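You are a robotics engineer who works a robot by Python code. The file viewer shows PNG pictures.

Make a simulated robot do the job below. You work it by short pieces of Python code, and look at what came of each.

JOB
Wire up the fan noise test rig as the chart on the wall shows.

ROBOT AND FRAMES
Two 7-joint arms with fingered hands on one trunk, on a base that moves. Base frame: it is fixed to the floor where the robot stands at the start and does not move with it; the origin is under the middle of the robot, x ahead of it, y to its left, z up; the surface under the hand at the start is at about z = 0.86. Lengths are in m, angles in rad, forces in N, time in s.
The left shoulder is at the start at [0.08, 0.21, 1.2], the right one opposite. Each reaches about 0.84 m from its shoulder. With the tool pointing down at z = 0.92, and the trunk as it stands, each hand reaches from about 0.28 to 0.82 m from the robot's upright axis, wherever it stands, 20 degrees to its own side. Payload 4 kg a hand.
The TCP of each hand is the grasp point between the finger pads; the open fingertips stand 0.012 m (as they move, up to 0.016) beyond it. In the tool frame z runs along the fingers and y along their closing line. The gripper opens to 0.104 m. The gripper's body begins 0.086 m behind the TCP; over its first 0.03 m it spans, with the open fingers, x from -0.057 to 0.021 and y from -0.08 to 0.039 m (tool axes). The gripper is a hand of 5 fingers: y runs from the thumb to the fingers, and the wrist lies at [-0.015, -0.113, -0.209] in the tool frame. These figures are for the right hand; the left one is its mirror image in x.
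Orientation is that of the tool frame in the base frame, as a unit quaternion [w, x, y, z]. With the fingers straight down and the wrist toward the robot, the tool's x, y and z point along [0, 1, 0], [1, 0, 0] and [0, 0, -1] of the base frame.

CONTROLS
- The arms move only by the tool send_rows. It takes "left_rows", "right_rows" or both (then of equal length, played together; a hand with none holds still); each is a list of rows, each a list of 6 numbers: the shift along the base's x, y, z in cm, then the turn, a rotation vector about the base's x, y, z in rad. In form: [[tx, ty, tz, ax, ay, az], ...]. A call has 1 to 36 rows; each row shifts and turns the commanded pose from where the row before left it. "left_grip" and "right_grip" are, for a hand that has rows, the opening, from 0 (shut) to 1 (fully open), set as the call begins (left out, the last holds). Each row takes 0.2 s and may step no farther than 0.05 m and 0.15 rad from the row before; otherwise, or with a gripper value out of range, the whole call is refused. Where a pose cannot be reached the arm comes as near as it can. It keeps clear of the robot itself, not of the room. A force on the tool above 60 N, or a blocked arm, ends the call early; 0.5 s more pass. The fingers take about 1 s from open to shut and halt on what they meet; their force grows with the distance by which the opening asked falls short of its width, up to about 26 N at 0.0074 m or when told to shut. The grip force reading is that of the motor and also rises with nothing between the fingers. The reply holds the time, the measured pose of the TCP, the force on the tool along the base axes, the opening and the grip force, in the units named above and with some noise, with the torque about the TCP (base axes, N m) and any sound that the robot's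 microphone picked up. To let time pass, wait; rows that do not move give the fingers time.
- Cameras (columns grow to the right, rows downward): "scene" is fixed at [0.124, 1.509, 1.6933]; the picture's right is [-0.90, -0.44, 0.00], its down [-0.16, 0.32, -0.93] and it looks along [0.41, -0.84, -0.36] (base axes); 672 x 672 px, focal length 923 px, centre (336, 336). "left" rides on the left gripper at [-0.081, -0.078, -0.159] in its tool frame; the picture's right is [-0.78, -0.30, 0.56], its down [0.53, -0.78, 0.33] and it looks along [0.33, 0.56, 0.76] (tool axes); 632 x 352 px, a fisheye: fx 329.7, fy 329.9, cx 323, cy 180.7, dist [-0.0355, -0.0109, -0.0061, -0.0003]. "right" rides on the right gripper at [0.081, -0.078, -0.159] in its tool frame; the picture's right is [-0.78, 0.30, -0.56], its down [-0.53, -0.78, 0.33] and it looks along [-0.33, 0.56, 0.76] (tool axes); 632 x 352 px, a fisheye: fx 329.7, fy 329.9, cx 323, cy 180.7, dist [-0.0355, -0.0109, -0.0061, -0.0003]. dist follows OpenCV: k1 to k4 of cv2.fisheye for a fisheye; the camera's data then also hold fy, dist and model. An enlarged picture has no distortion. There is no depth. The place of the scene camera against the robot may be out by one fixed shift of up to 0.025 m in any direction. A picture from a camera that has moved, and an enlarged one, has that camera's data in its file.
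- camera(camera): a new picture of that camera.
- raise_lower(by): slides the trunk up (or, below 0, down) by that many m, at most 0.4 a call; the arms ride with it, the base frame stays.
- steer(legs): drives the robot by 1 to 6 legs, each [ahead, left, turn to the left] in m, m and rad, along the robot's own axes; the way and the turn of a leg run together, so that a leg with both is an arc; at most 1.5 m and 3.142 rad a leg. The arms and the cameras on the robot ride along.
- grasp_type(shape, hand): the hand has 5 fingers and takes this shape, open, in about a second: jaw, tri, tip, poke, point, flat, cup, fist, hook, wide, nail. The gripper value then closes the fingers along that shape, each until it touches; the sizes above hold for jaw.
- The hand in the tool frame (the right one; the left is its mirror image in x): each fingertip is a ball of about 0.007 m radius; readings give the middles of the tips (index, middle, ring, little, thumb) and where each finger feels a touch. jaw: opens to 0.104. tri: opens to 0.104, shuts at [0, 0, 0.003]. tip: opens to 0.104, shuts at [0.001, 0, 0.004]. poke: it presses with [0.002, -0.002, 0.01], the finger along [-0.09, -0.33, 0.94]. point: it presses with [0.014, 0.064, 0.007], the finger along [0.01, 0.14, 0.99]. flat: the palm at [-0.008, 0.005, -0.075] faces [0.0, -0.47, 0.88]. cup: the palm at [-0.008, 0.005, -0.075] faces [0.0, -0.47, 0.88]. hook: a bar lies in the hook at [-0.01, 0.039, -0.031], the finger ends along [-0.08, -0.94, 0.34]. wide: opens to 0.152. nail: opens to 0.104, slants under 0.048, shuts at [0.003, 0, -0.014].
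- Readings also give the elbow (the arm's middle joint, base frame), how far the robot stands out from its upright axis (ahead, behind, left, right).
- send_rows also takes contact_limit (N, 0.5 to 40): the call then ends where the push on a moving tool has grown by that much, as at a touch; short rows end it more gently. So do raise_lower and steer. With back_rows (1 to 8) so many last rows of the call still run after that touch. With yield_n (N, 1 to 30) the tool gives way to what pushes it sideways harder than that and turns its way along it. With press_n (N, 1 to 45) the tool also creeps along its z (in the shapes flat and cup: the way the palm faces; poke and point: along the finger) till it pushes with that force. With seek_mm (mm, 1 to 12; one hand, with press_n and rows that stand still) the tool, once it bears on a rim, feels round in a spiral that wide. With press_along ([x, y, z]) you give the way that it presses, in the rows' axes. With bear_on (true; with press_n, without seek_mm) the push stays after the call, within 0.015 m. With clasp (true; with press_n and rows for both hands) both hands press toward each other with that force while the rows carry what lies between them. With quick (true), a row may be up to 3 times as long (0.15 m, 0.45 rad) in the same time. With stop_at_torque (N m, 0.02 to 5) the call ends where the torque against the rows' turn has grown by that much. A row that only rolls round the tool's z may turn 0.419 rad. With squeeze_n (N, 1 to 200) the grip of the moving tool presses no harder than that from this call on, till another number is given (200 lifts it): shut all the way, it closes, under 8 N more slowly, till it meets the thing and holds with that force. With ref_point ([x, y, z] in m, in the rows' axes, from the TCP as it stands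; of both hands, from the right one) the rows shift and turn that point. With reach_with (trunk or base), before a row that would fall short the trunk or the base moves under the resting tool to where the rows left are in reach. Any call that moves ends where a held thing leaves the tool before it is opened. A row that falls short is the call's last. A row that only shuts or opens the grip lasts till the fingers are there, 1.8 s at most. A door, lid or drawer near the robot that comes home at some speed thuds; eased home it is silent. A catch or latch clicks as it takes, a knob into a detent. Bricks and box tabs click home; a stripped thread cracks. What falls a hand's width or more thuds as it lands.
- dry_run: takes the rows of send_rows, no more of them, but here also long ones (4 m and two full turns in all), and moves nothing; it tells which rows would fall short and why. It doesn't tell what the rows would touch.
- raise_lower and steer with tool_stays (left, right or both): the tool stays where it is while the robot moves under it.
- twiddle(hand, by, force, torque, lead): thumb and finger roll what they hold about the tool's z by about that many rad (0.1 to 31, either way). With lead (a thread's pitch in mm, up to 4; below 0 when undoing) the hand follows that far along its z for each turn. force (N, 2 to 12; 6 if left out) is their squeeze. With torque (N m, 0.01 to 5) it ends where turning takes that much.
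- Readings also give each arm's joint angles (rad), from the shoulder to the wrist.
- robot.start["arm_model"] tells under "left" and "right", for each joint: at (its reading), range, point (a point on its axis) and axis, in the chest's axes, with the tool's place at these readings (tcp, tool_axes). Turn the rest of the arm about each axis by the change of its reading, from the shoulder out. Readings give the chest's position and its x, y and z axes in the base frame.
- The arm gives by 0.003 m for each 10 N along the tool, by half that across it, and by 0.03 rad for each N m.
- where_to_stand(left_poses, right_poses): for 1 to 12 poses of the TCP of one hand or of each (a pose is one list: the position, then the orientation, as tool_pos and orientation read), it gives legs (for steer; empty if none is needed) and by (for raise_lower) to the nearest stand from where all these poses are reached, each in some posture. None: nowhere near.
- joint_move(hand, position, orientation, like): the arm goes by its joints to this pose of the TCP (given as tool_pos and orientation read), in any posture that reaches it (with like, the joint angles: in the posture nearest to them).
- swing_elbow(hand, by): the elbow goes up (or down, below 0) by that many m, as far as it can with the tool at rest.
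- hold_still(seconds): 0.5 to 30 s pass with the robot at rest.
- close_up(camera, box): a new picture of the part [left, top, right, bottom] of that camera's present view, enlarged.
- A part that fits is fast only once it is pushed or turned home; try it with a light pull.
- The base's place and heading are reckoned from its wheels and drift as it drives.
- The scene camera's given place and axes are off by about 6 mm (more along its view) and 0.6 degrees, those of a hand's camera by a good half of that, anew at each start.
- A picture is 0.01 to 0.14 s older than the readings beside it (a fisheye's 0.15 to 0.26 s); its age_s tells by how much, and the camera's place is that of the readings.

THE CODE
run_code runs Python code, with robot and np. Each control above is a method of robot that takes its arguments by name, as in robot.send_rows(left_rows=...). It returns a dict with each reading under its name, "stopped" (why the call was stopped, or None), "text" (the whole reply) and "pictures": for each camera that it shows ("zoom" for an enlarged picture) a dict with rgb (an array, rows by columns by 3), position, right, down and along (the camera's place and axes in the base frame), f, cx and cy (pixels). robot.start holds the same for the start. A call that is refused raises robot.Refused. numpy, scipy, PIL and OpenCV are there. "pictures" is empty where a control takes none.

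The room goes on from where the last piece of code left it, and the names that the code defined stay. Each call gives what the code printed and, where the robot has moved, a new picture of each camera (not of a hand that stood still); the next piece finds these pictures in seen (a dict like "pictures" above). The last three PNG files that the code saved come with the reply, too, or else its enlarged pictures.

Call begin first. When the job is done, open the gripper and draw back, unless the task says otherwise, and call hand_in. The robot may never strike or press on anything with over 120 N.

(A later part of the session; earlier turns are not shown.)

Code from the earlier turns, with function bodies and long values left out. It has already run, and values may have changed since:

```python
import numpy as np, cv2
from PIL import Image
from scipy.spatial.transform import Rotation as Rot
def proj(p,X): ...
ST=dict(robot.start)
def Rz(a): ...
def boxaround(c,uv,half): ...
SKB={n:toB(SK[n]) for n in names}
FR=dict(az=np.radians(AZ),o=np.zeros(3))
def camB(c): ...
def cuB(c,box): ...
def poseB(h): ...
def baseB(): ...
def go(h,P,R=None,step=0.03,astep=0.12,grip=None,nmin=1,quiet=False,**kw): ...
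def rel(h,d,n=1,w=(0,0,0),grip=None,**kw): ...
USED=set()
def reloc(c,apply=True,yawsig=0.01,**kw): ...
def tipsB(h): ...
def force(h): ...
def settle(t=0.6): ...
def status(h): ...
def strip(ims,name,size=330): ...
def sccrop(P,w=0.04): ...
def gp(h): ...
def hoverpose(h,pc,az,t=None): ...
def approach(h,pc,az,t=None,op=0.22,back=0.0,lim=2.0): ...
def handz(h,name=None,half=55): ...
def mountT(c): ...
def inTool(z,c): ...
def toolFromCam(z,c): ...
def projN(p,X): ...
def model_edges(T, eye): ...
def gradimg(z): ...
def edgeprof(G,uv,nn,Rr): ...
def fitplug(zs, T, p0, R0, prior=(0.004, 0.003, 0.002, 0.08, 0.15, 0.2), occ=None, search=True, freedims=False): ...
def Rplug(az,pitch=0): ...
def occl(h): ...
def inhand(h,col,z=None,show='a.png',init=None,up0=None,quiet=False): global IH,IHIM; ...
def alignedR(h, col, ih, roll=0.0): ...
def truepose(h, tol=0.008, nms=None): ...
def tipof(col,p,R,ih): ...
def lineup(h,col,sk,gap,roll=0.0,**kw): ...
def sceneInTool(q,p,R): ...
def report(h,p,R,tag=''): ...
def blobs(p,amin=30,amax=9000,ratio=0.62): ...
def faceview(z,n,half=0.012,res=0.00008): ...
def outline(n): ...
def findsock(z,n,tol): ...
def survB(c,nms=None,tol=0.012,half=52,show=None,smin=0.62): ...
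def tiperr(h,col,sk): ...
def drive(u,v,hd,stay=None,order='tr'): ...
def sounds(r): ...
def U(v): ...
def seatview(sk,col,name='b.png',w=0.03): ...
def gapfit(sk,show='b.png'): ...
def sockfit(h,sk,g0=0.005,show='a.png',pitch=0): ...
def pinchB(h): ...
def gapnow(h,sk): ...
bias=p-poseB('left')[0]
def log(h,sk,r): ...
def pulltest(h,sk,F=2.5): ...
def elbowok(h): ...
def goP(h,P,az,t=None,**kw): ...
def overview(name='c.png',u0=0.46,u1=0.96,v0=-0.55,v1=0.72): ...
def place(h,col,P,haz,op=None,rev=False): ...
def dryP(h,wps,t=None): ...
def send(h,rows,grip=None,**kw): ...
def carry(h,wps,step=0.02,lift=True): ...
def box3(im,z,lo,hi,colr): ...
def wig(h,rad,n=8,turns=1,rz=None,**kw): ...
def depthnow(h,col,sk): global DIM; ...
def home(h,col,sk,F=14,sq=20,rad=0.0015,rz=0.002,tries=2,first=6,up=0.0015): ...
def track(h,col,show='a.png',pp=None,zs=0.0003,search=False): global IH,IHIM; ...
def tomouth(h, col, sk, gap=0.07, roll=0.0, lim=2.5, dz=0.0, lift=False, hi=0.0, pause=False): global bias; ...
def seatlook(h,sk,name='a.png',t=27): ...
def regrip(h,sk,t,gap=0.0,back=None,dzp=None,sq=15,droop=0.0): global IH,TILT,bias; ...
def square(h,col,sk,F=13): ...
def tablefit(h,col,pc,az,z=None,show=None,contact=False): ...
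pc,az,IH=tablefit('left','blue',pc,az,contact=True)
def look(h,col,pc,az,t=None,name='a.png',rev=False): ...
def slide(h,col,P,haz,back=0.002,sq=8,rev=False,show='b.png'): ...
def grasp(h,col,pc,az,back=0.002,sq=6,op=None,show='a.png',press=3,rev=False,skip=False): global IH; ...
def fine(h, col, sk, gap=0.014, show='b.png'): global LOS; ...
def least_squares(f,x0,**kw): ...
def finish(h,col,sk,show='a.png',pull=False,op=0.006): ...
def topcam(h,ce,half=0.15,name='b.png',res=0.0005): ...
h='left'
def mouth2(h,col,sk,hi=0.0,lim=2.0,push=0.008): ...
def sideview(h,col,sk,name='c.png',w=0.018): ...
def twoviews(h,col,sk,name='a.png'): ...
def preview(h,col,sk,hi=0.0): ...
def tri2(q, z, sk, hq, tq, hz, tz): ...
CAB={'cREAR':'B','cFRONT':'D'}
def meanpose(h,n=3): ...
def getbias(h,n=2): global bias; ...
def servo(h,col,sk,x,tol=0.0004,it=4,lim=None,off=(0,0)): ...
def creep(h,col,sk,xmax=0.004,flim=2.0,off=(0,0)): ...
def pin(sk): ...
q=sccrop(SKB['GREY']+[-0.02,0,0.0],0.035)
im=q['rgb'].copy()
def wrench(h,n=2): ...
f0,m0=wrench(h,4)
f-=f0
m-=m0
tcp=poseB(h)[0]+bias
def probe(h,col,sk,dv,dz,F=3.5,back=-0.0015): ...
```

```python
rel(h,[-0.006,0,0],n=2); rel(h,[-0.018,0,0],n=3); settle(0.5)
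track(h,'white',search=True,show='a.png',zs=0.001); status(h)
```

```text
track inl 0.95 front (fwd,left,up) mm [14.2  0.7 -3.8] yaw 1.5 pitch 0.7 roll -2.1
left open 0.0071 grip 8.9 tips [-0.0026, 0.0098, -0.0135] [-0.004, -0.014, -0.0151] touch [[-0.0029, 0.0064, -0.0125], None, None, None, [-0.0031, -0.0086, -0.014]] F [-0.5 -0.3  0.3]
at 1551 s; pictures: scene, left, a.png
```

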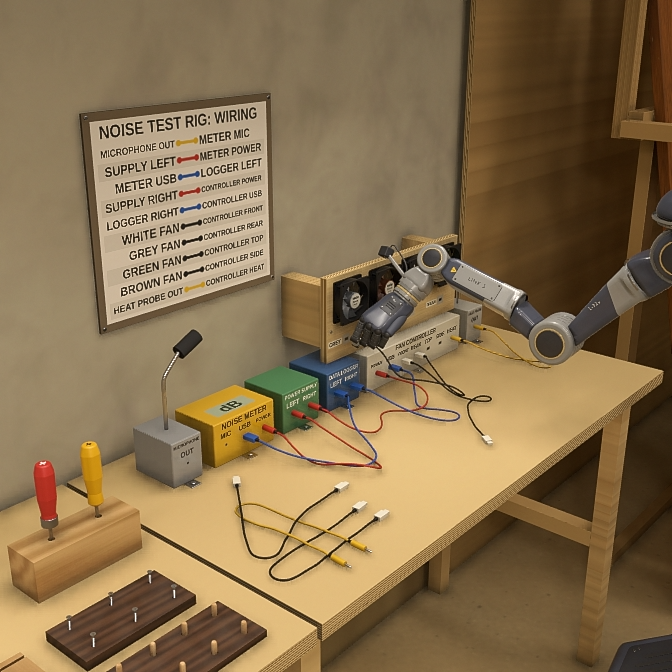

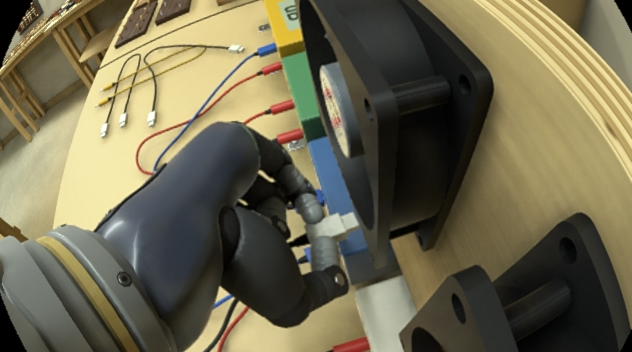

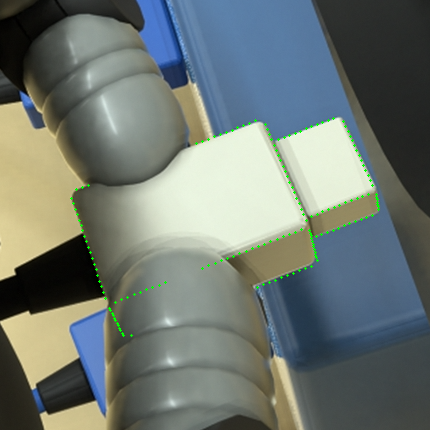

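```python
Rn=alignedR(h,'white',IH); go(h,SKB['GREY']-[0.10,0,0]-tipof('white',np.zeros(3),Rn,IH),Rn,step=0.015); getbias(h,2)
track(h,'white',search=True,show=None,zs=0.001)
servo(h,'white','GREY',-0.02,tol=0.001,it=2); settle(0.5); track(h,'white',search=True,show='a.png',zs=0.001)
print((poseB(h)[1]@IH[1]).round(3))
f0,m0=wrench(h,2)
e,f=probe(h,'white','GREY',-0.0004,-0.0006,F=1.8)
```

```text
truepose ['GREY', 'BROWN'] shift mm [-0.1  1.6 -1.7] vs tcp reading [ 0.   1.7 -0.7] maxres 0.26
truepose ['GREY', 'BROWN'] shift mm [-0.2  1.5 -1.7] vs tcp reading [ 0.   1.6 -0.6] maxres 0.29
bias [ 0.   1.6 -0.7]
track inl 0.83 front (fwd,left,up) mm [14.3  0.3 -3.6] yaw -0.3 pitch 0.7 roll -0.8
servo 1 [-20.3   0.4   0.7]
track inl 0.92 front (fwd,left,up) mm [14.3  0.  -3. ] yaw -0.7 pitch 1.7 roll -1.4
[[ 0.999  0.032 -0.017]
 [-0.032  0.999 -0.006]
 [ 0.017  0.006  1.   ]]
servo 2 [-1.9 -0.6 -1. ]
probe -0.4 -0.6 -> tip [2.4 0.7 1.4] F [-2.2 -0.1 -0.1] depth at 0 N ~ 2.1
at 1565 s; pictures: scene, left, a.png
```

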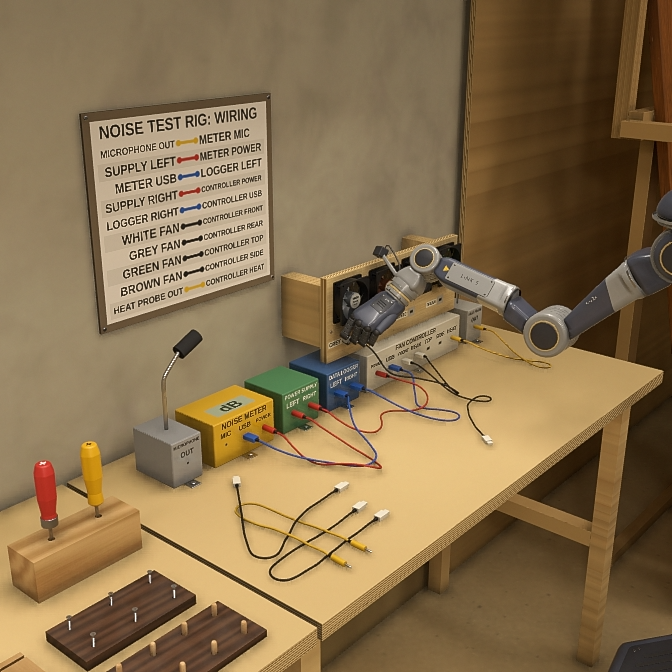

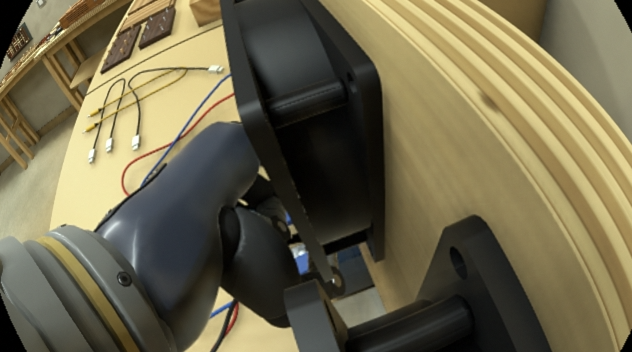

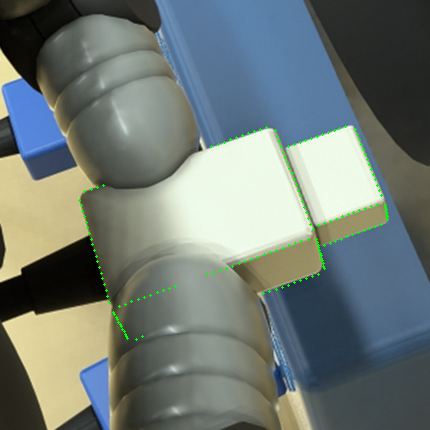

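```python
print(pin('GREY'))
rel(h,[0,-0.0008,-0.0010],n=4,grip=0.0,squeeze_n=20); print(pin('GREY'))
kw=dict(press_along=U([1,0,0]),grip=0.0,squeeze_n=20)
r=wig(h,0.001,n=6,press_n=6,**kw); print(pin('GREY'),force(h).round(1),r['left_opening'],r['left_grip_force'],sounds(r),r['stopped'])
status(h)
```

```text
[-19.9   0.8   4.5]
[-19.9   0.6   4.2]
[-18.6  -1.1   3.1] [-5.7  0.5  0.2] 0.0075 20.2 [] None
left open 0.0075 grip 20.2 tips [-0.0032, 0.0101, -0.0137] [-0.0034, -0.0124, -0.0157] touch [[-0.0029, 0.0058, -0.0147], None, None, None, [-0.001, -0.0084, -0.0145]] F [-5.7  0.5  0.2]
at 1568 s; pictures: scene
```

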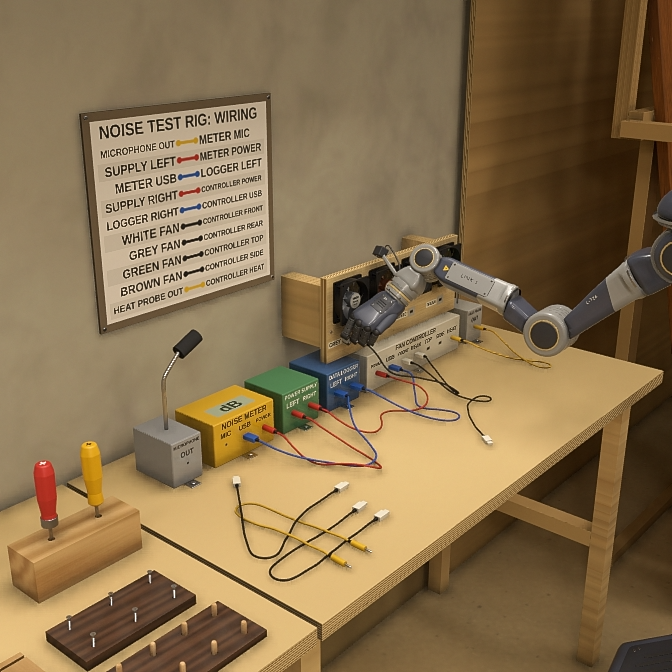

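```python
rel(h,[0,0.0005,0.0003],n=1)
r=wig(h,0.001,rz=0.0012,press_n=14,**kw); print(pin('GREY'),force(h).round(1),r['left_opening'],r['left_grip_force'],sounds(r),r['stopped'])
f,m=wrench(h,2); f-=f0; m-=m0; tcp=poseB(h)[0]+bias
print(f.round(1),'contact rel. socket: v,z mm',((tcp[1]-m[2]/f[0]-SKB['GREY'][1])*1000).round(1),((tcp[2]+m[1]/f[0]-SKB['GREY'][2])*1000).round(1))
Image.fromarray(sccrop(SKB['GREY']+[-0.01,0,0.02],0.05)['rgb']).save('c.png')
```

```text
[-15.7   1.2   3.8] [-15.2   0.3   1.3] 0.0076 19.8 [] None
[-14.4   0.2   2.2] contact rel. socket: v,z mm -4.6 2.1
at 1572 s; pictures: scene, c.png
```

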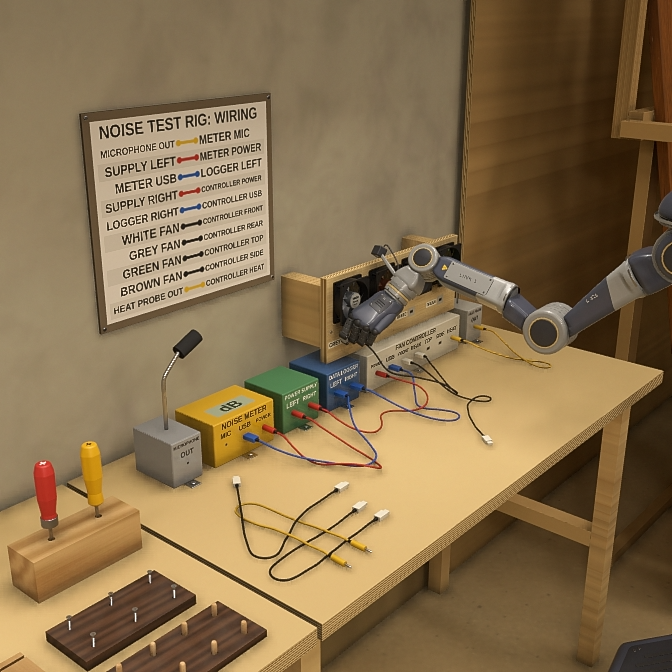

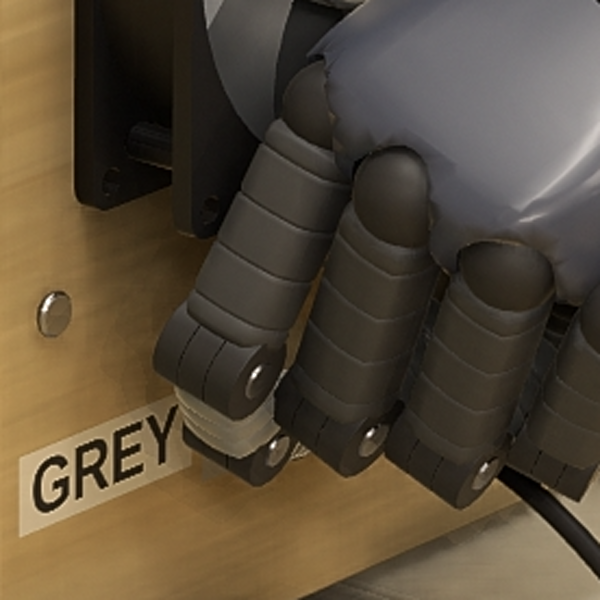

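```python
for k in range(7):
    rel(h,[-0.0012,0,0],n=1); f,m=wrench(h,1); print(pin('GREY'),(f-f0).round(1))
    if f[0]-f0[0]>1.0: break
```

```text
[-18.    1.6   3.7] [-11.1   0.3   2.1]
[-18.7   1.6   2.8] [-8.8  0.2  1.3]
[-19.1   1.5   2.8] [-7.2 -0.2  0.5]
[-19.3   1.    2.3] [-6.1 -0.6  0.5]
[-19.6  -0.6   3.9] [-4.7 -0.8  0.1]
[-19.8  -0.9   3.7] [-3.1 -0.4  0.5]
[-21.3   0.6   2.7] [-0.3 -0.   0.7]
at 1579 s; pictures: scene, left
```

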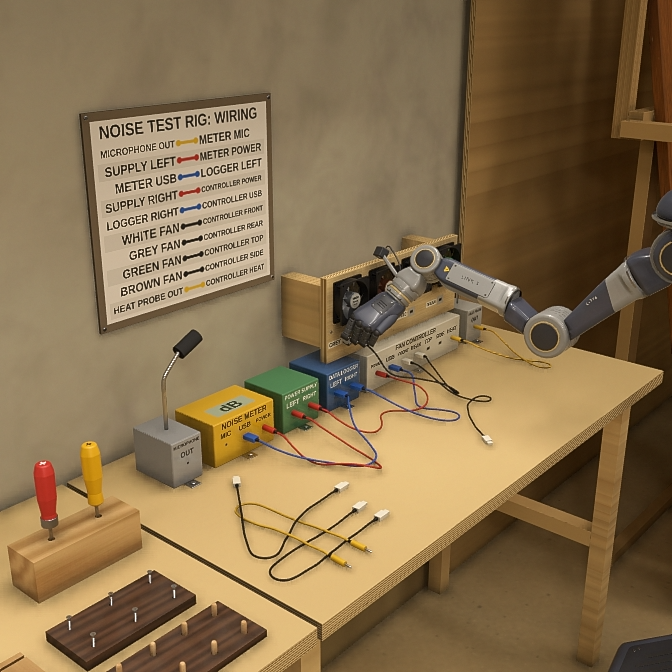

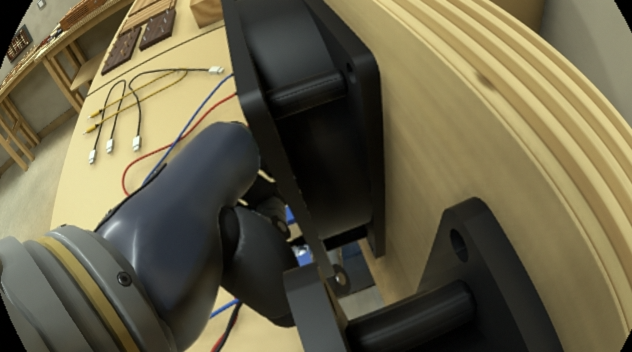

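```python
def trypress(h,col,sk,dv,dz,F=6,sq=20):
    e=tiperr(h,col,sk)/1000+bias
    if e[0]>-0.002: rel(h,[-0.003-e[0],0,0],n=2)
    servo(h,col,sk,-0.002,tol=0.0006,off=(dv,dz),it=3)
    r=rel(h,[0.0035,0,0],n=3,grip=0.0,squeeze_n=sq); e1=tiperr(h,col,sk)+bias*1000; f1=force(h)
    r=wig(h,0.0008,n=6,press_n=F,press_along=U([1,0,0]),grip=0.0,squeeze_n=sq); sn=sounds(r)
    es=[];fs=[];ms=[]
    for k in range(3): f,m=wrench(h,1); es.append(tiperr(h,col,sk)+bias*1000); fs.append(f-f0); ms.append(m-m0)
    e=np.mean(es,0); f=np.mean(fs,0); m=np.mean(ms,0); tcp=poseB(h)[0]+bias; rx=SKB[sk][0]-tcp[0]
    print('try',dv*1000,dz*1000,'touch',e1.round(1),f1.round(1),'-> tip',e.round(1),'F',f.round(1),'depth0 %.1f'%(e[0]+f[0]*0.33),'contact v %.1f'%((tcp[1]+(rx*f[1]-m[2])/f[0]-SKB[sk][1])*1000),sn); return e[0]+f[0]*0.33
d=trypress(h,'white','GREY',0.002,0.0)
```

```text
servo 2 [-1.4  0.9 -0.6]
try 2.0 0.0 touch [0.2 2.3 0.6] [ 0.1 -0.5 -0.1] -> tip [ 4.7  3.1 -0.6] F [-3.5  0.4  0.7] depth0 3.5 contact v 0.1 []
at 1586 s; pictures: scene, left
```

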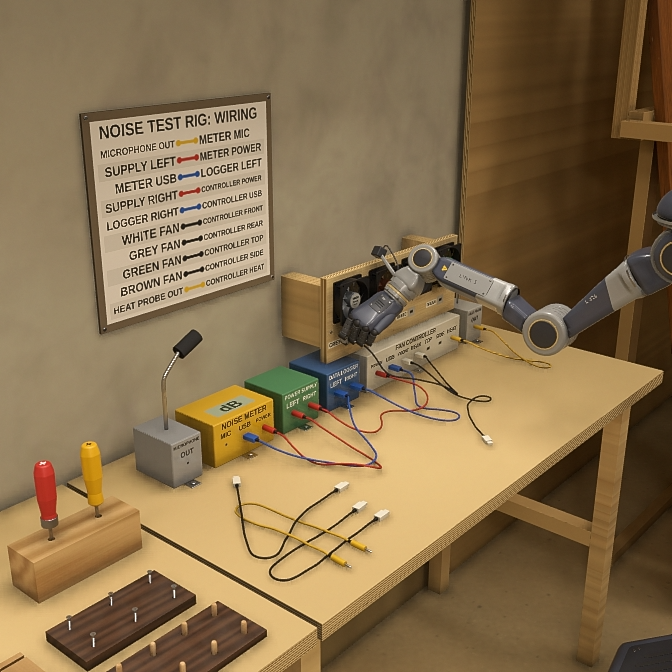

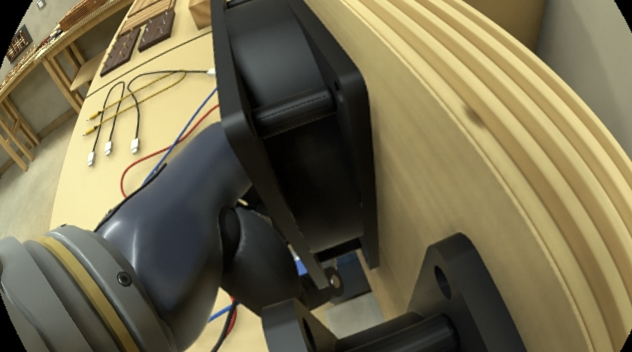

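```python
r=wig(h,0.001,rz=0.0012,press_n=14,**kw); print(pin('GREY'),force(h).round(1),r['left_opening'],r['left_grip_force'],sounds(r),r['stopped'])
def where(sk):
    f,m=wrench(h,3); f-=f0; m-=m0; tcp=poseB(h)[0]+bias; rx=SKB[sk][0]-tcp[0]
    print(pin(sk),f.round(1),'contact v %.1f z %.1f'%((tcp[1]+(rx*f[1]-m[2])/f[0]-SKB[sk][1])*1000,(tcp[2]+(m[1]+rx*f[2])/f[0]-SKB[sk][2])*1000)); return f
where('GREY')
Image.fromarray(sccrop(SKB['GREY']+[-0.01,0,0.02],0.05)['rgb']).save('c.png')
```

```text
[-15.2   4.2   3.6] [-14.8  -2.   -0.5] 0.0078 20.4 [] None
[-15.1   4.3   3.5] [-14.9  -2.1   0.1] contact v 13.3 z 11.3
at 1590 s; pictures: scene, c.png
```

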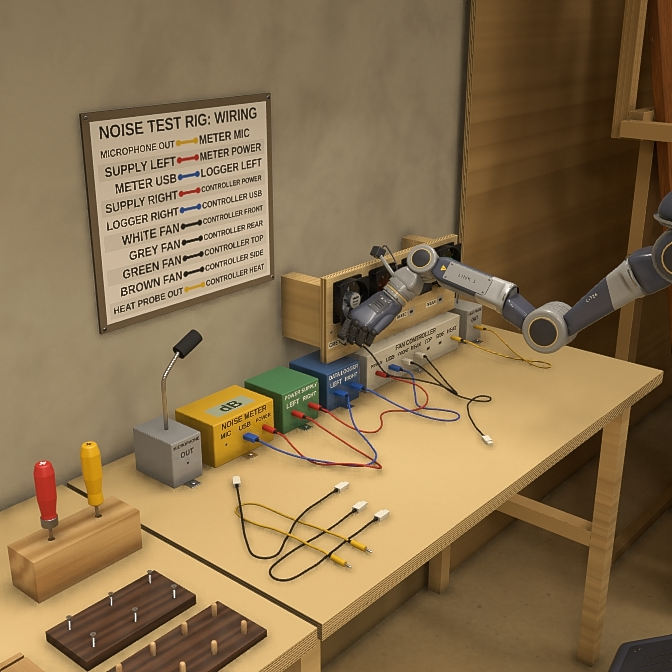

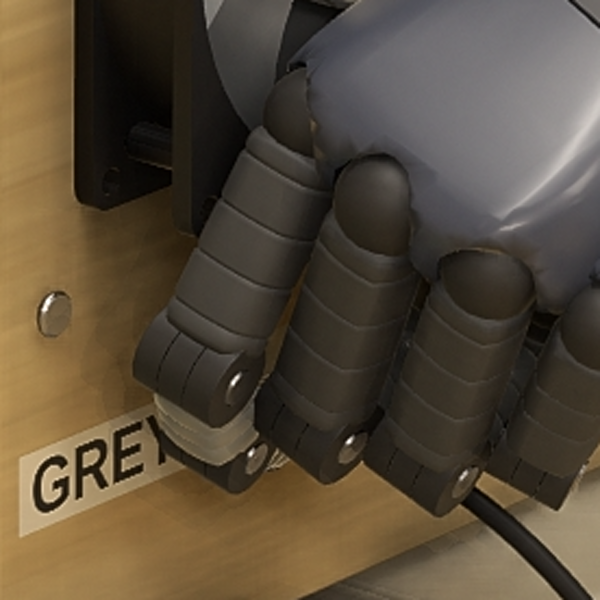

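```python
def ease(h,target=-2.5):
    for k in range(8):
        f,m=wrench(h,1); f=f-f0
        if f[0]>target-0.7: break
        rel(h,[max((f[0]-target)*0.0004,-0.004),np.clip(f[1]*0.0003,-0.001,0.001),np.clip(f[2]*0.0003,-0.001,0.001)],n=1)
    return f
def pivot(h,deg,sq=8):
    p,R=poseB(h); c=p+R@gp(h); Rn=Rot.from_rotvec([0,-np.radians(deg),0]).as_matrix()@R
    rel(h,[0,0,0],n=3,grip=0.0,squeeze_n=sq)
    p,R=poseB(h); go(h,c-Rn@gp(h),Rn,astep=0.03,quiet=True)
print(ease(h),pin('GREY'))
pivot(h,5.5); where('GREY'); status(h)
pivot(h,5.5); where('GREY'); status(h)
Image.fromarray(sccrop(SKB['GREY']+[-0.02,0,0.01],0.06)['rgb']).save('c.png')
```

```text
[-2.6732 -0.7474 -0.02  ] [-16.5   1.5   2.4]
[-14.1   1.1   2.7] [-2.   0.2 -0.6] contact v 11.6 z 5.3
left open 0.0083 grip 7.8 tips [-0.0033, 0.0108, -0.0129] [-0.003, -0.014, -0.015] touch [[-0.0006, 0.0052, -0.0105], None, None, None, [-0.0021, -0.008, -0.012]] F [-2.2  1.  -0.5]
[-16.4   3.2   3. ] [-0.  -0.1  0.2] contact v 14625.8 z -47878.2
left open 0.0082 grip 3.6 tips [-0.0038, 0.0116, -0.0139] [-0.003, -0.014, -0.015] touch [[-0.0029, 0.0056, -0.0131], None, None, None, [-0.0036, -0.0083, -0.0134]] F [ 0.4 -0.4 -1. ]
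at 1601 s; pictures: scene, left, c.png
```

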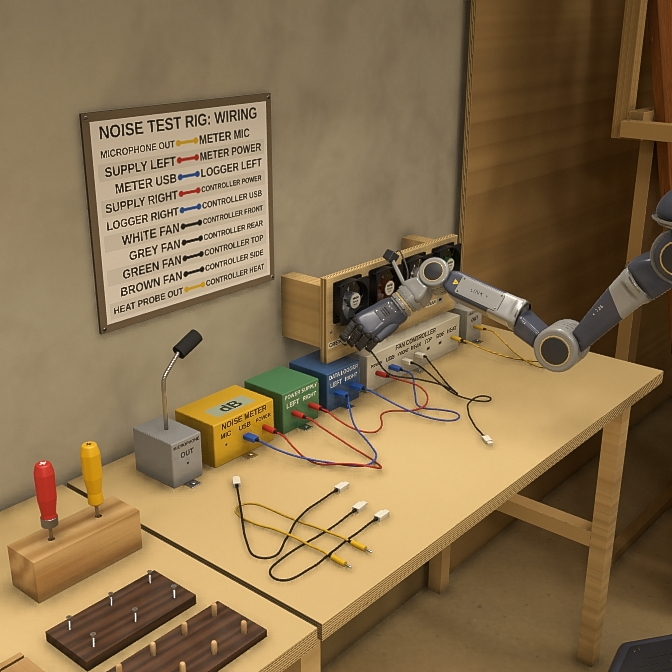

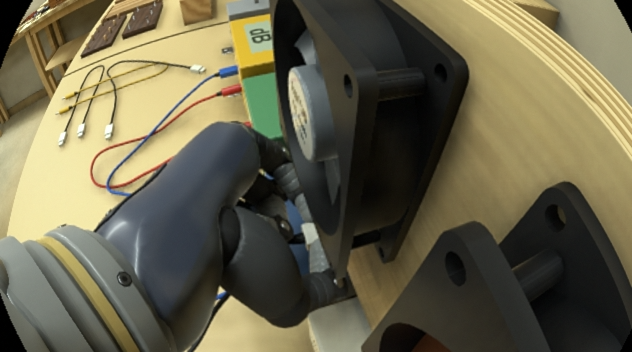

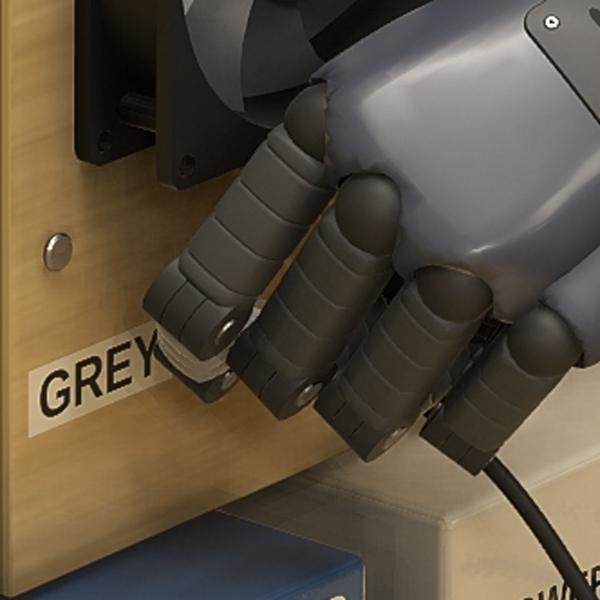

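```python
TILT=38
z=handz(h); Image.fromarray(z['rgb']).save('a.png')
rel(h,[0,-0.0005,0],n=6,grip=0.0,squeeze_n=20); print(pin('GREY'))
r=wig(h,0.001,rz=0.0012,press_n=14,**kw); print(pin('GREY'),force(h).round(1),r['left_opening'],r['left_grip_force'],sounds(r),r['stopped'])
where('GREY'); z=handz(h); Image.fromarray(z['rgb']).save('b.png')
```

```text
[-16.2   2.8   2.7]
[-9.4  2.4  1.9] [-11.6   1.9   1.5] 0.0078 20.1 ['heard: snap'] None
[-9.4  2.   1.7] [-12.1   1.    0.8] contact v 5.1 z -4.9
at 1606 s; pictures: scene, left, a.png, b.png
```

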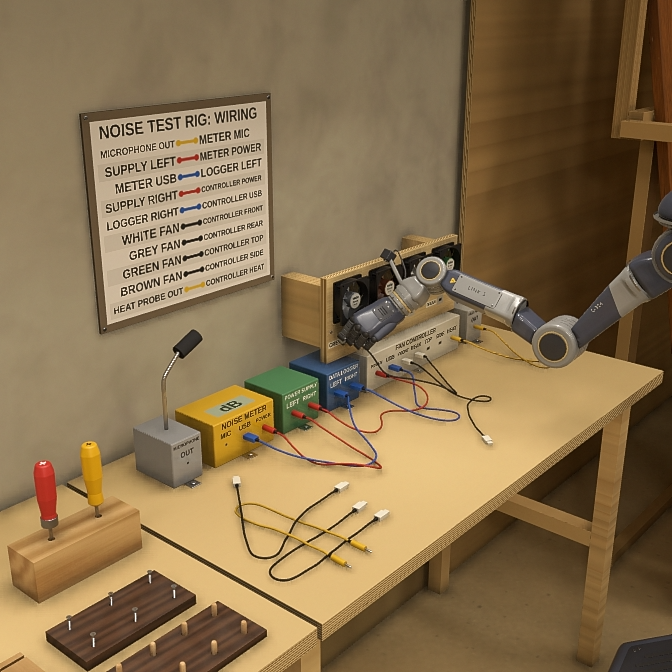

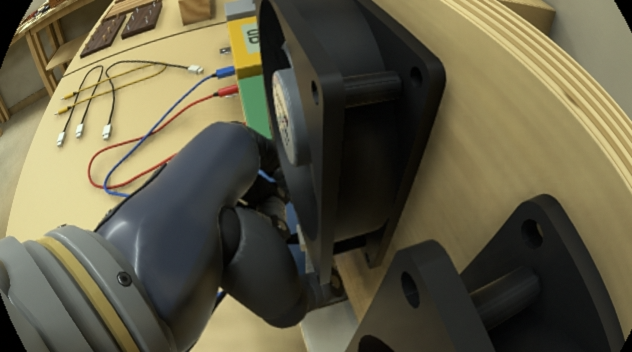

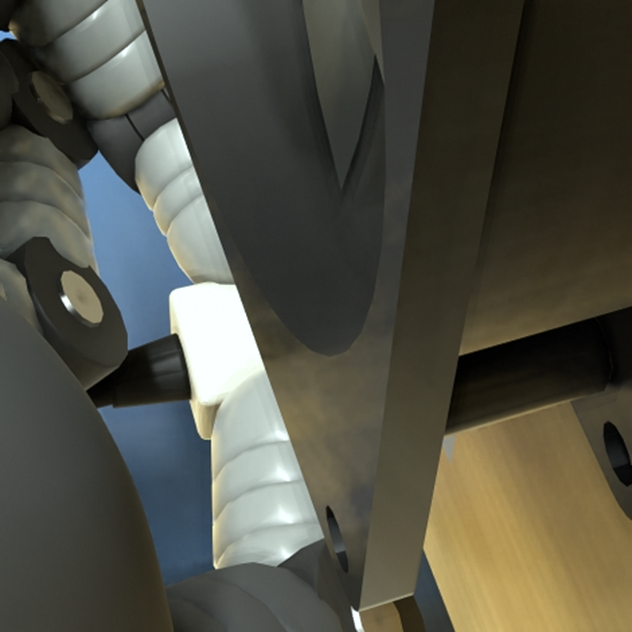

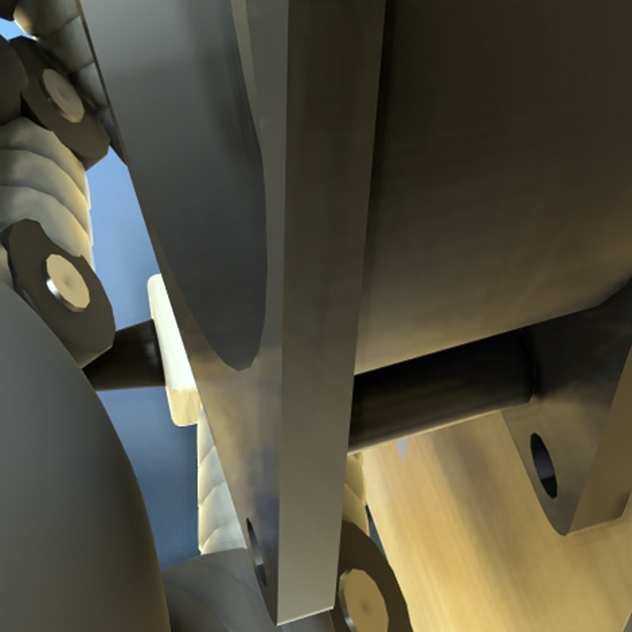

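```python
def finishfan(sk,show='a.png'):
    r=rel(h,[0,0,0.0007],n=4,press_n=13,press_along=U([1,0,0])); print(sounds(r),pin(sk))
    ease(h,-1.0); rel(h,[0,0,0],n=4,grip=0.021/0.104); USED.add(sk)
    rel(h,[-0.018,0,0.014],n=3); rel(h,[-0.07,0,0.015],n=4); goP(h,SKB[sk]+[-0.13,-0.03,-0.0],0,t=27); settle(0.5)
    g=gapfit(sk,show='_g.png'); b=np.array(Image.open('_g.png')); b=np.pad(b,((30,30),(0,0),(0,0)))
    import os; os.remove('_g.png')
    L=camB(h); z=cuB(h,boxaround(h,proj(L,SKB[sk]-[0.01,0,0]),30)); strip([z,b],show,450); return g
g=finishfan('GREY'); CAB['GREY']='B'; TILT=27
overview('c.png')
```

```text
[] [-9.2  2.6  2.1]
GREY gap mm 0.3 score 3.0
at 1616 s; pictures: scene, left, a.png, c.png
```

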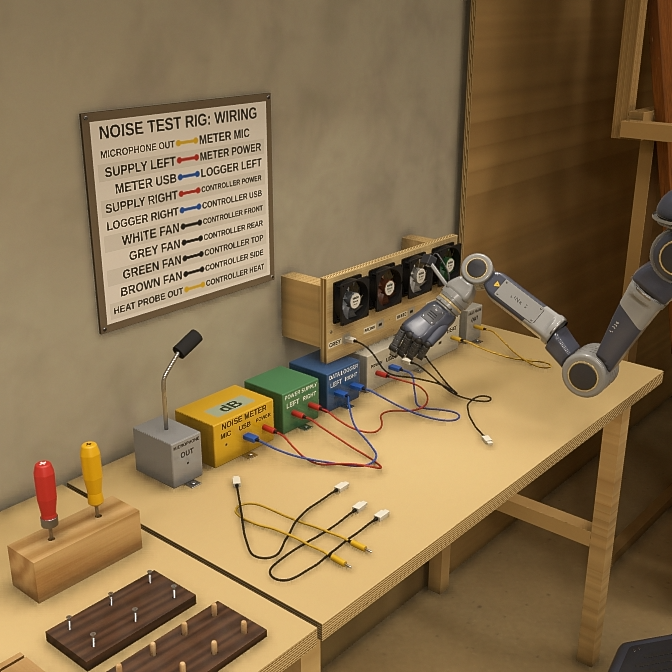

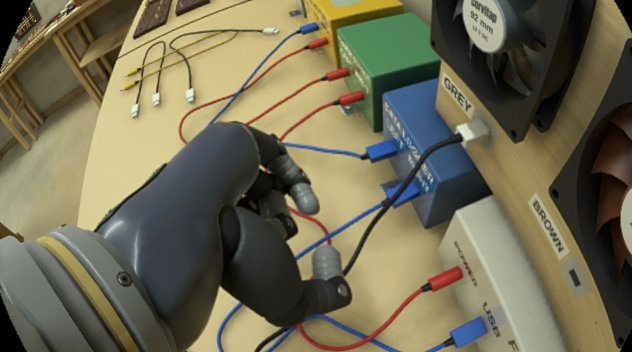

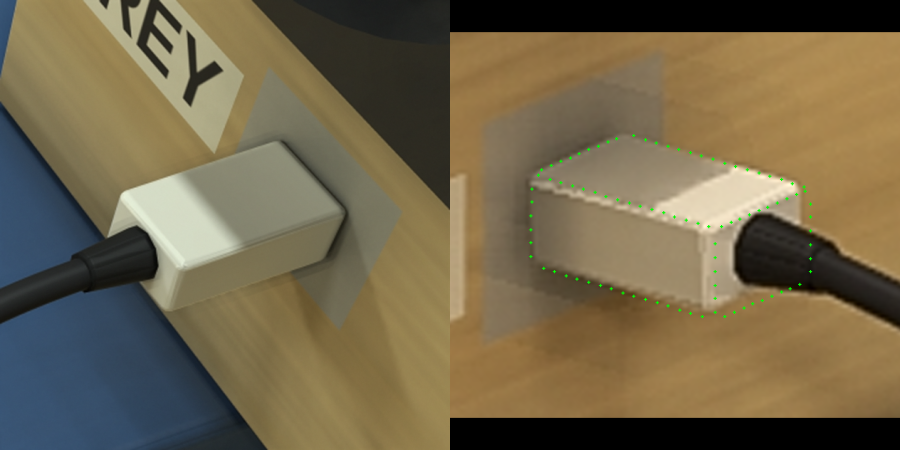

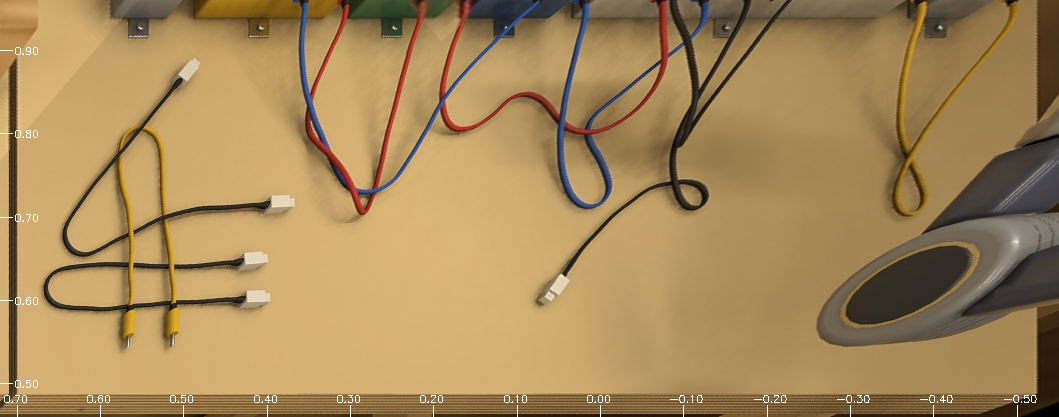

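```python
goP(h,[0.72,0.0,1.0],-10,t=27)
drive(0.162,0.40,-35)
goP(h,[0.78,0.50,0.97],-10,t=27); settle(); reloc(h,tol=0.02); print(baseB())
TILT=20
o=look(h,'white',[0.870,0.500],-42); print(o)
dryP(h,[([0.60,0.57,0.93],-90),([0.569,0.569,0.868],-183),([0.569,0.569,0.95],-183),([0.7,0.55,0.98],-90),([0.8,0.55,0.9],0),([0.925,0.55,0.9],0)])
```

```text
base [  0.1637   0.3953 -35.1102] None
go: off by [-0.005   0.0011  0.0005] 0.002
reloc ['mic', 'mMIC'] du,dv mm [ 2.4 -7.2] yaw deg 0.08 dz 0.6 maxres mm 0.25
[  0.1611   0.4036 -35.1908]
go: off by [ 0.0015 -0.0047  0.0007] 0.002
white centre [0.8744 0.4992] az -41.5 len 0.0304 wid 0.0142
look fit [0.8702 0.5009 0.8651] -41.2 inl 0.81
(array([0.8702, 0.5009, 0.8651]), np.float64(-41.209902554517555))
24 left hand would fall short: row 22, 23, 24 (row 22: joint 1 at its end (1 is at the shoulder); short by 0.008 m and 0.105 rad; another posture of the arm reaches the last pose; with reach_with the robot looks for a place from which the rows are in reach)
at 1627 s; pictures: scene, right, left, a.png
```

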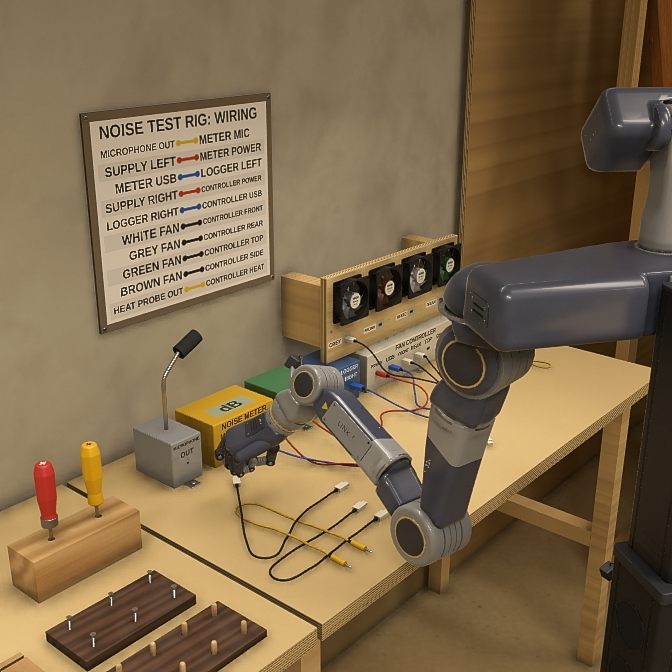

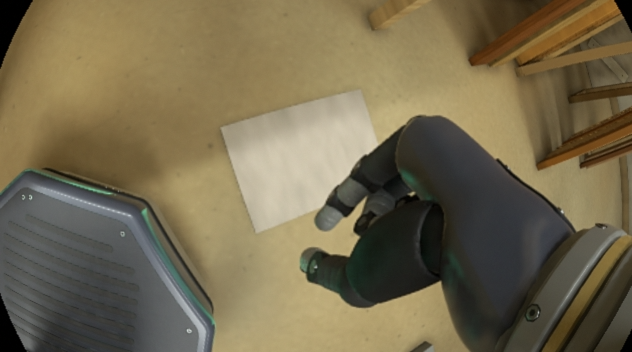

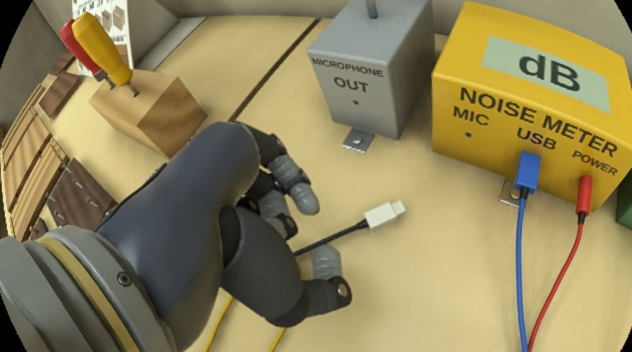

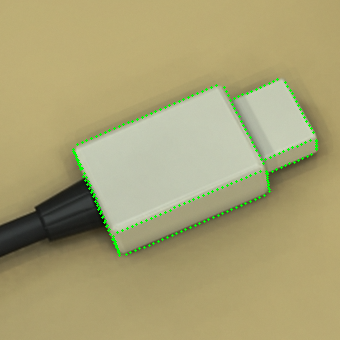

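```python
pc,az=grasp(h,'white',*o,back=0.002,sq=10,show='b.png')
if 0.007<ST['left_opening']<0.0112:
    ok=carry(h,[([0.87,0.55,0.905],-25),([0.885,0.655,0.885],5)],step=0.012)
    c2,a2=place(h,'white',[0.888,0.66],8); A1=(c2,a2); rel(h,[-0.02,0,0.06],n=3)
    goP(h,[0.74,0.42,0.98],0,t=20); settle(); overview('c.png')
```

```text
go: off by [ 0.004  -0.0017 -0.0005] 0.002
tips mid [0.8649 0.5018 0.8682] want [0.8687 0.5022 0.8683]
tablefit [0.869  0.5021 0.8654] -40.8 inl 0.84 rel. pinch mm [ 2.7  3.3 -3.6]
left open 0.0098 grip 10.1 tips [-0.0036, 0.0113, -0.0137] [-0.0034, -0.0145, -0.0164] touch [[-0.0004, 0.0082, -0.0096], None, None, None, [-0.0001, -0.0082, -0.0117]] F [-1.2 -0.1  4.6]
tablefit [0.8704 0.5033 0.8657] -39.5 inl 0.83 rel. pinch mm [ 1.9  1.1 -3.1]
 front (fwd,left,up) mm [12.9  1.5 -3.1] yaw 1.6 pitch -0.2 roll 0.7
carried, opening 0.0094
tablefit [0.8914 0.6606 0.8656] 9.2 inl 0.80 rel. pinch mm [ 2.   1.9 -3.9]
at 1653 s; pictures: scene, left, b.png, c.png
```

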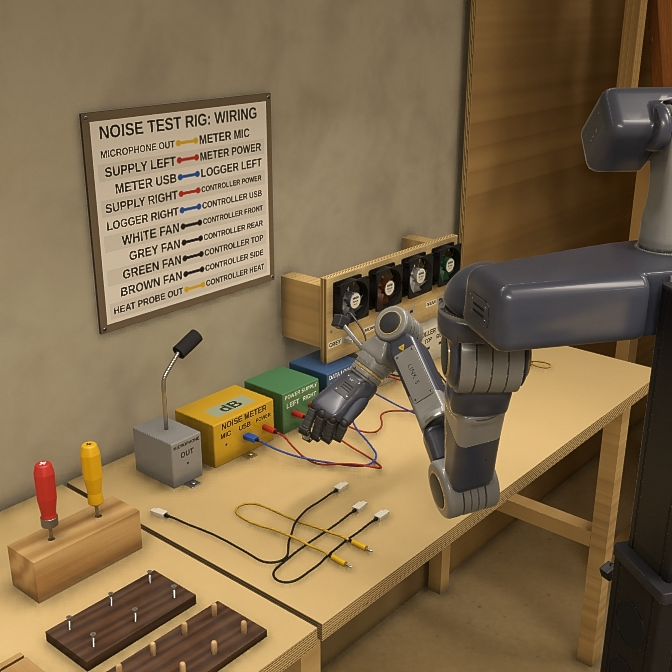

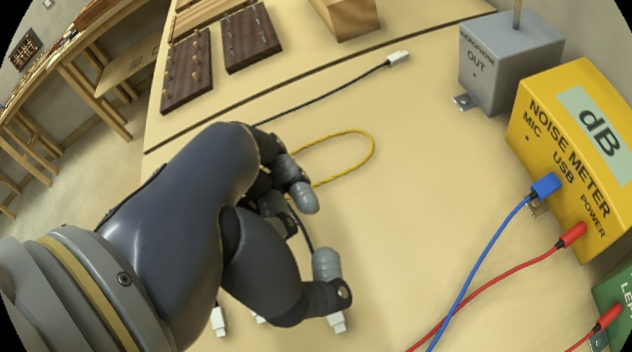

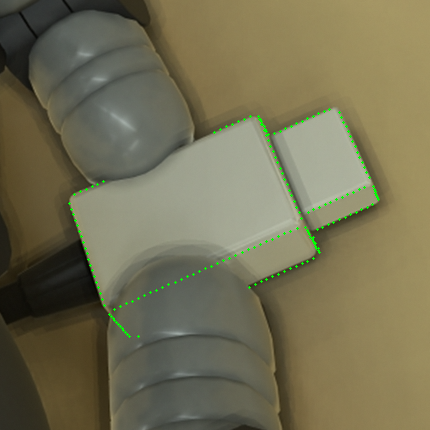

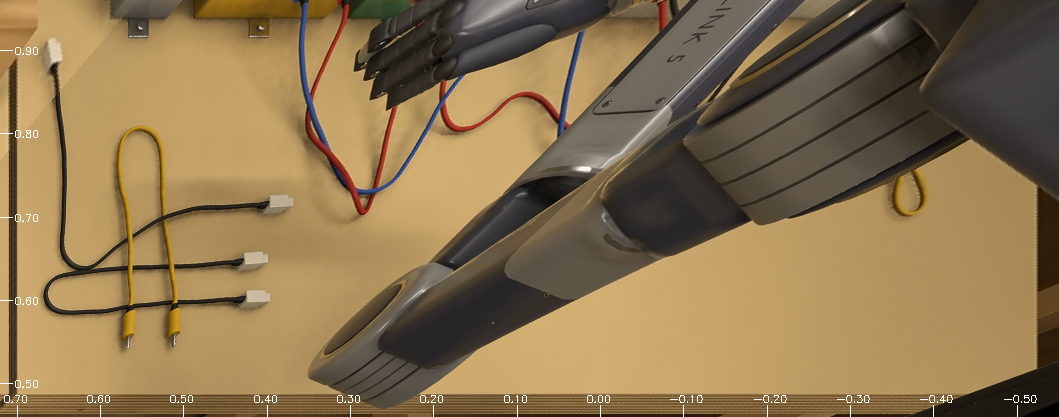

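```python
TILT=20
goP(h,[0.63,0.55,0.95],-90)
o=look(h,'yellow',[0.569,0.567],-183); print(o)
pc,az=o; az=az-360 if az>0 else az
pc,az=grasp(h,'yellow',pc,az,back=0.002,sq=7,show='b.png'); print(elbowok(h))
dryP(h,[([0.569,0.569,0.95],-183),([0.68,0.52,1.05],-110),([0.78,0.47,1.0],-50),([0.83,0.50,0.92],-20),([0.845,0.54,0.868],-5)])
```

```text
yellow centre [0.5702 0.5705] az -183.5 len 0.0279 wid 0.0055
look fit [0.5706 0.5679 0.866 ] 176.0 inl 0.90
(array([0.5706, 0.5679, 0.866 ]), np.float64(175.9972038795594))
go: off by [0.021 0.006 0.012] 0.008
go: off by [0.0205 0.0048 0.0304] 0.008
tips mid [0.5914 0.5729 0.8957] want [0.5726 0.5678 0.8683]
tablefit [0.5703 0.5679 0.8661] 176.1 inl 0.98 rel. pinch mm [ 21.    6.7 -29.6]
left open 0.0 grip 6.9 tips [-0.0051, 0.0029, -0.0141] [-0.0029, -0.0074, -0.0161] touch None F [ 0.2 -0.6 -0.2]
pinch stands high: 23.3 mm
tablefit [0.5715 0.5675 0.8661] 176.1 inl 0.98 rel. pinch mm [ 18.9   5.4 -18.2]
 front (fwd,left,up) mm [ 32.8   5.3 -18.5] yaw -0.4 pitch -0.5 roll 0.3
[0.3865 0.6872 1.0035]
13 left hand would fall short: row 1, 2 (row 1: joint 1, 6 at its end (1 is at the shoulder); short by 0.065 m and 0.0 rad; another posture of the arm reaches the last pose; with reach_with the robot looks for a place from which the rows are in reach)
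at 1673 s; pictures: scene, left, a.png, b.png
```

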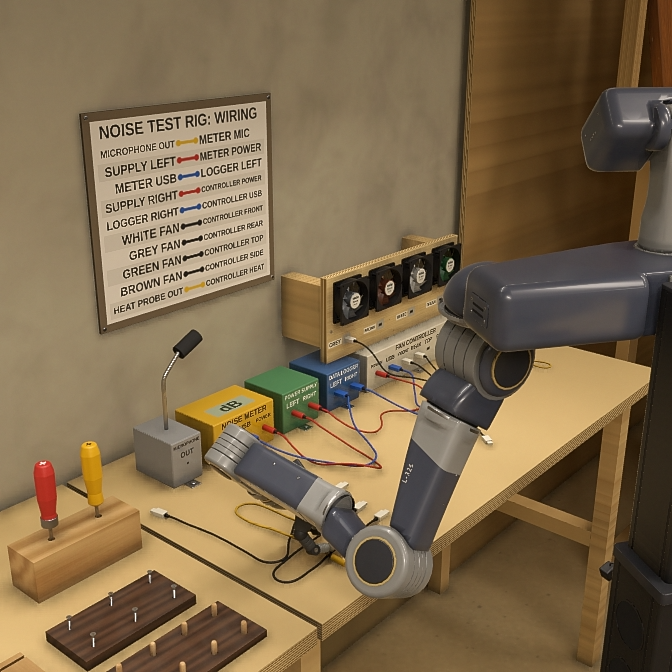

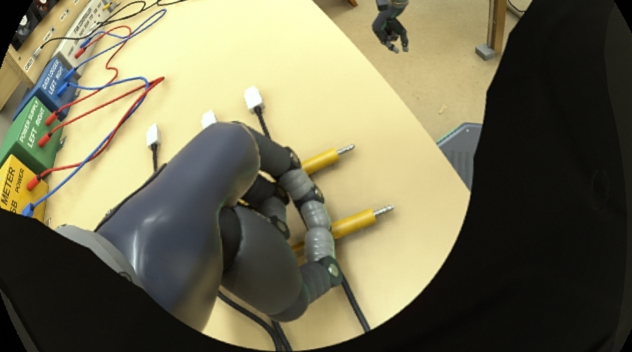

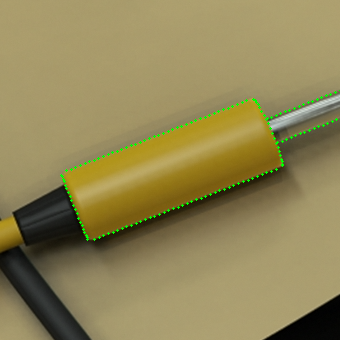

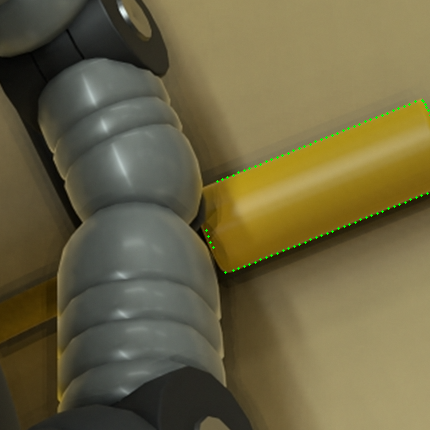

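```python
dryP(h,[([0.62,0.57,0.93],-160),([0.64,0.56,0.95],-90),([0.62,0.56,0.95],-4)])
goP(h,[0.62,0.57,0.93],-160,grip=0.2); goP(h,[0.64,0.56,0.95],-90); TILT=10; goP(h,[0.62,0.56,0.95],-30); print(elbowok(h),ST['left_joint angles'])
dryP(h,[([0.53,0.55,0.925],-4),([0.5706,0.568,0.868],-4),([0.5706,0.568,0.92],-4),([0.66,0.58,1.03],-70),([0.74,0.53,1.0],-130),([0.78,0.50,0.868],-165)])
```

```text
13 every row is in reach
[0.2598 0.4561 0.9856] [1.461, -0.363, -0.92, 2.293, -0.742, -1.522, 0.902]
15 every row is in reach
at 1680 s; pictures: scene, left
```

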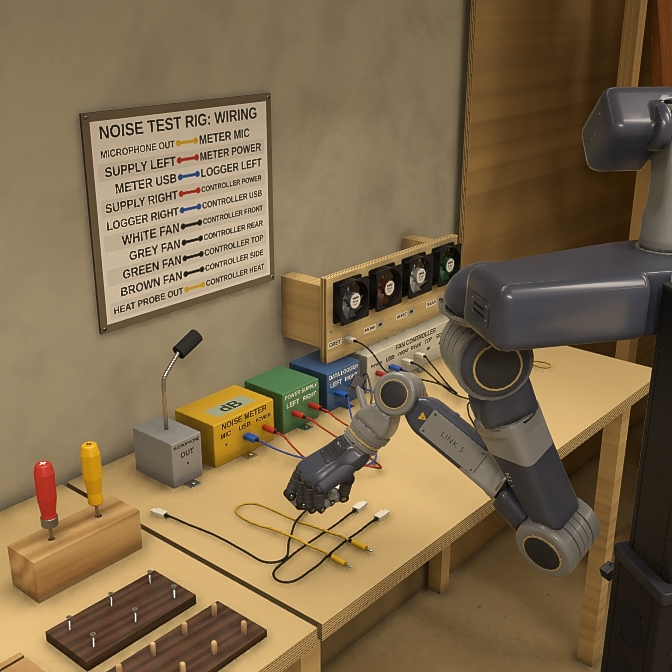

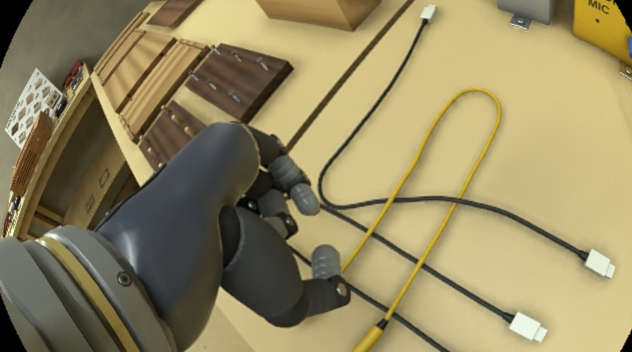

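```python
o=look(h,'yellow',[0.5706,0.568],176,rev=True); print(o)
pc,az=grasp(h,'yellow',o[0],o[1]-360 if o[1]>0 else o[1],back=0.0,sq=7,show='b.png',rev=True); print(elbowok(h))
```

```text
yellow centre [0.5683 0.5687] az 176.25 len 0.0286 wid 0.0059
look fit [0.5686 0.5713 0.8661] 176.5 inl 0.97
(array([0.5686, 0.5713, 0.8661]), np.float64(176.46921361270802))
tips mid [0.568  0.5723 0.8678] want [0.5686 0.5713 0.8683]
tablefit [0.5687 0.5716 0.8661] 176.3 inl 0.92 rel. pinch mm [ 0.9  0.5 -2.7]
left open 0.0055 grip 7.0 tips [-0.0035, 0.008, -0.014] [-0.0033, -0.0113, -0.0163] touch [[-0.0028, 0.0045, -0.012], None, None, None, [-0.0014, -0.0062, -0.0129]] F [ 0.  -0.2  3.7]
tablefit [0.5667 0.5728 0.8662] 175.1 inl 0.94 rel. pinch mm [ 1.3 -1.  -2.6]
 front (fwd,left,up) mm [-15.3   1.4  -2.5] yaw 178.7 pitch 0.4 roll -0.1
[0.212  0.4022 1.025 ]
at 1693 s; pictures: scene, left, a.png, b.png
```

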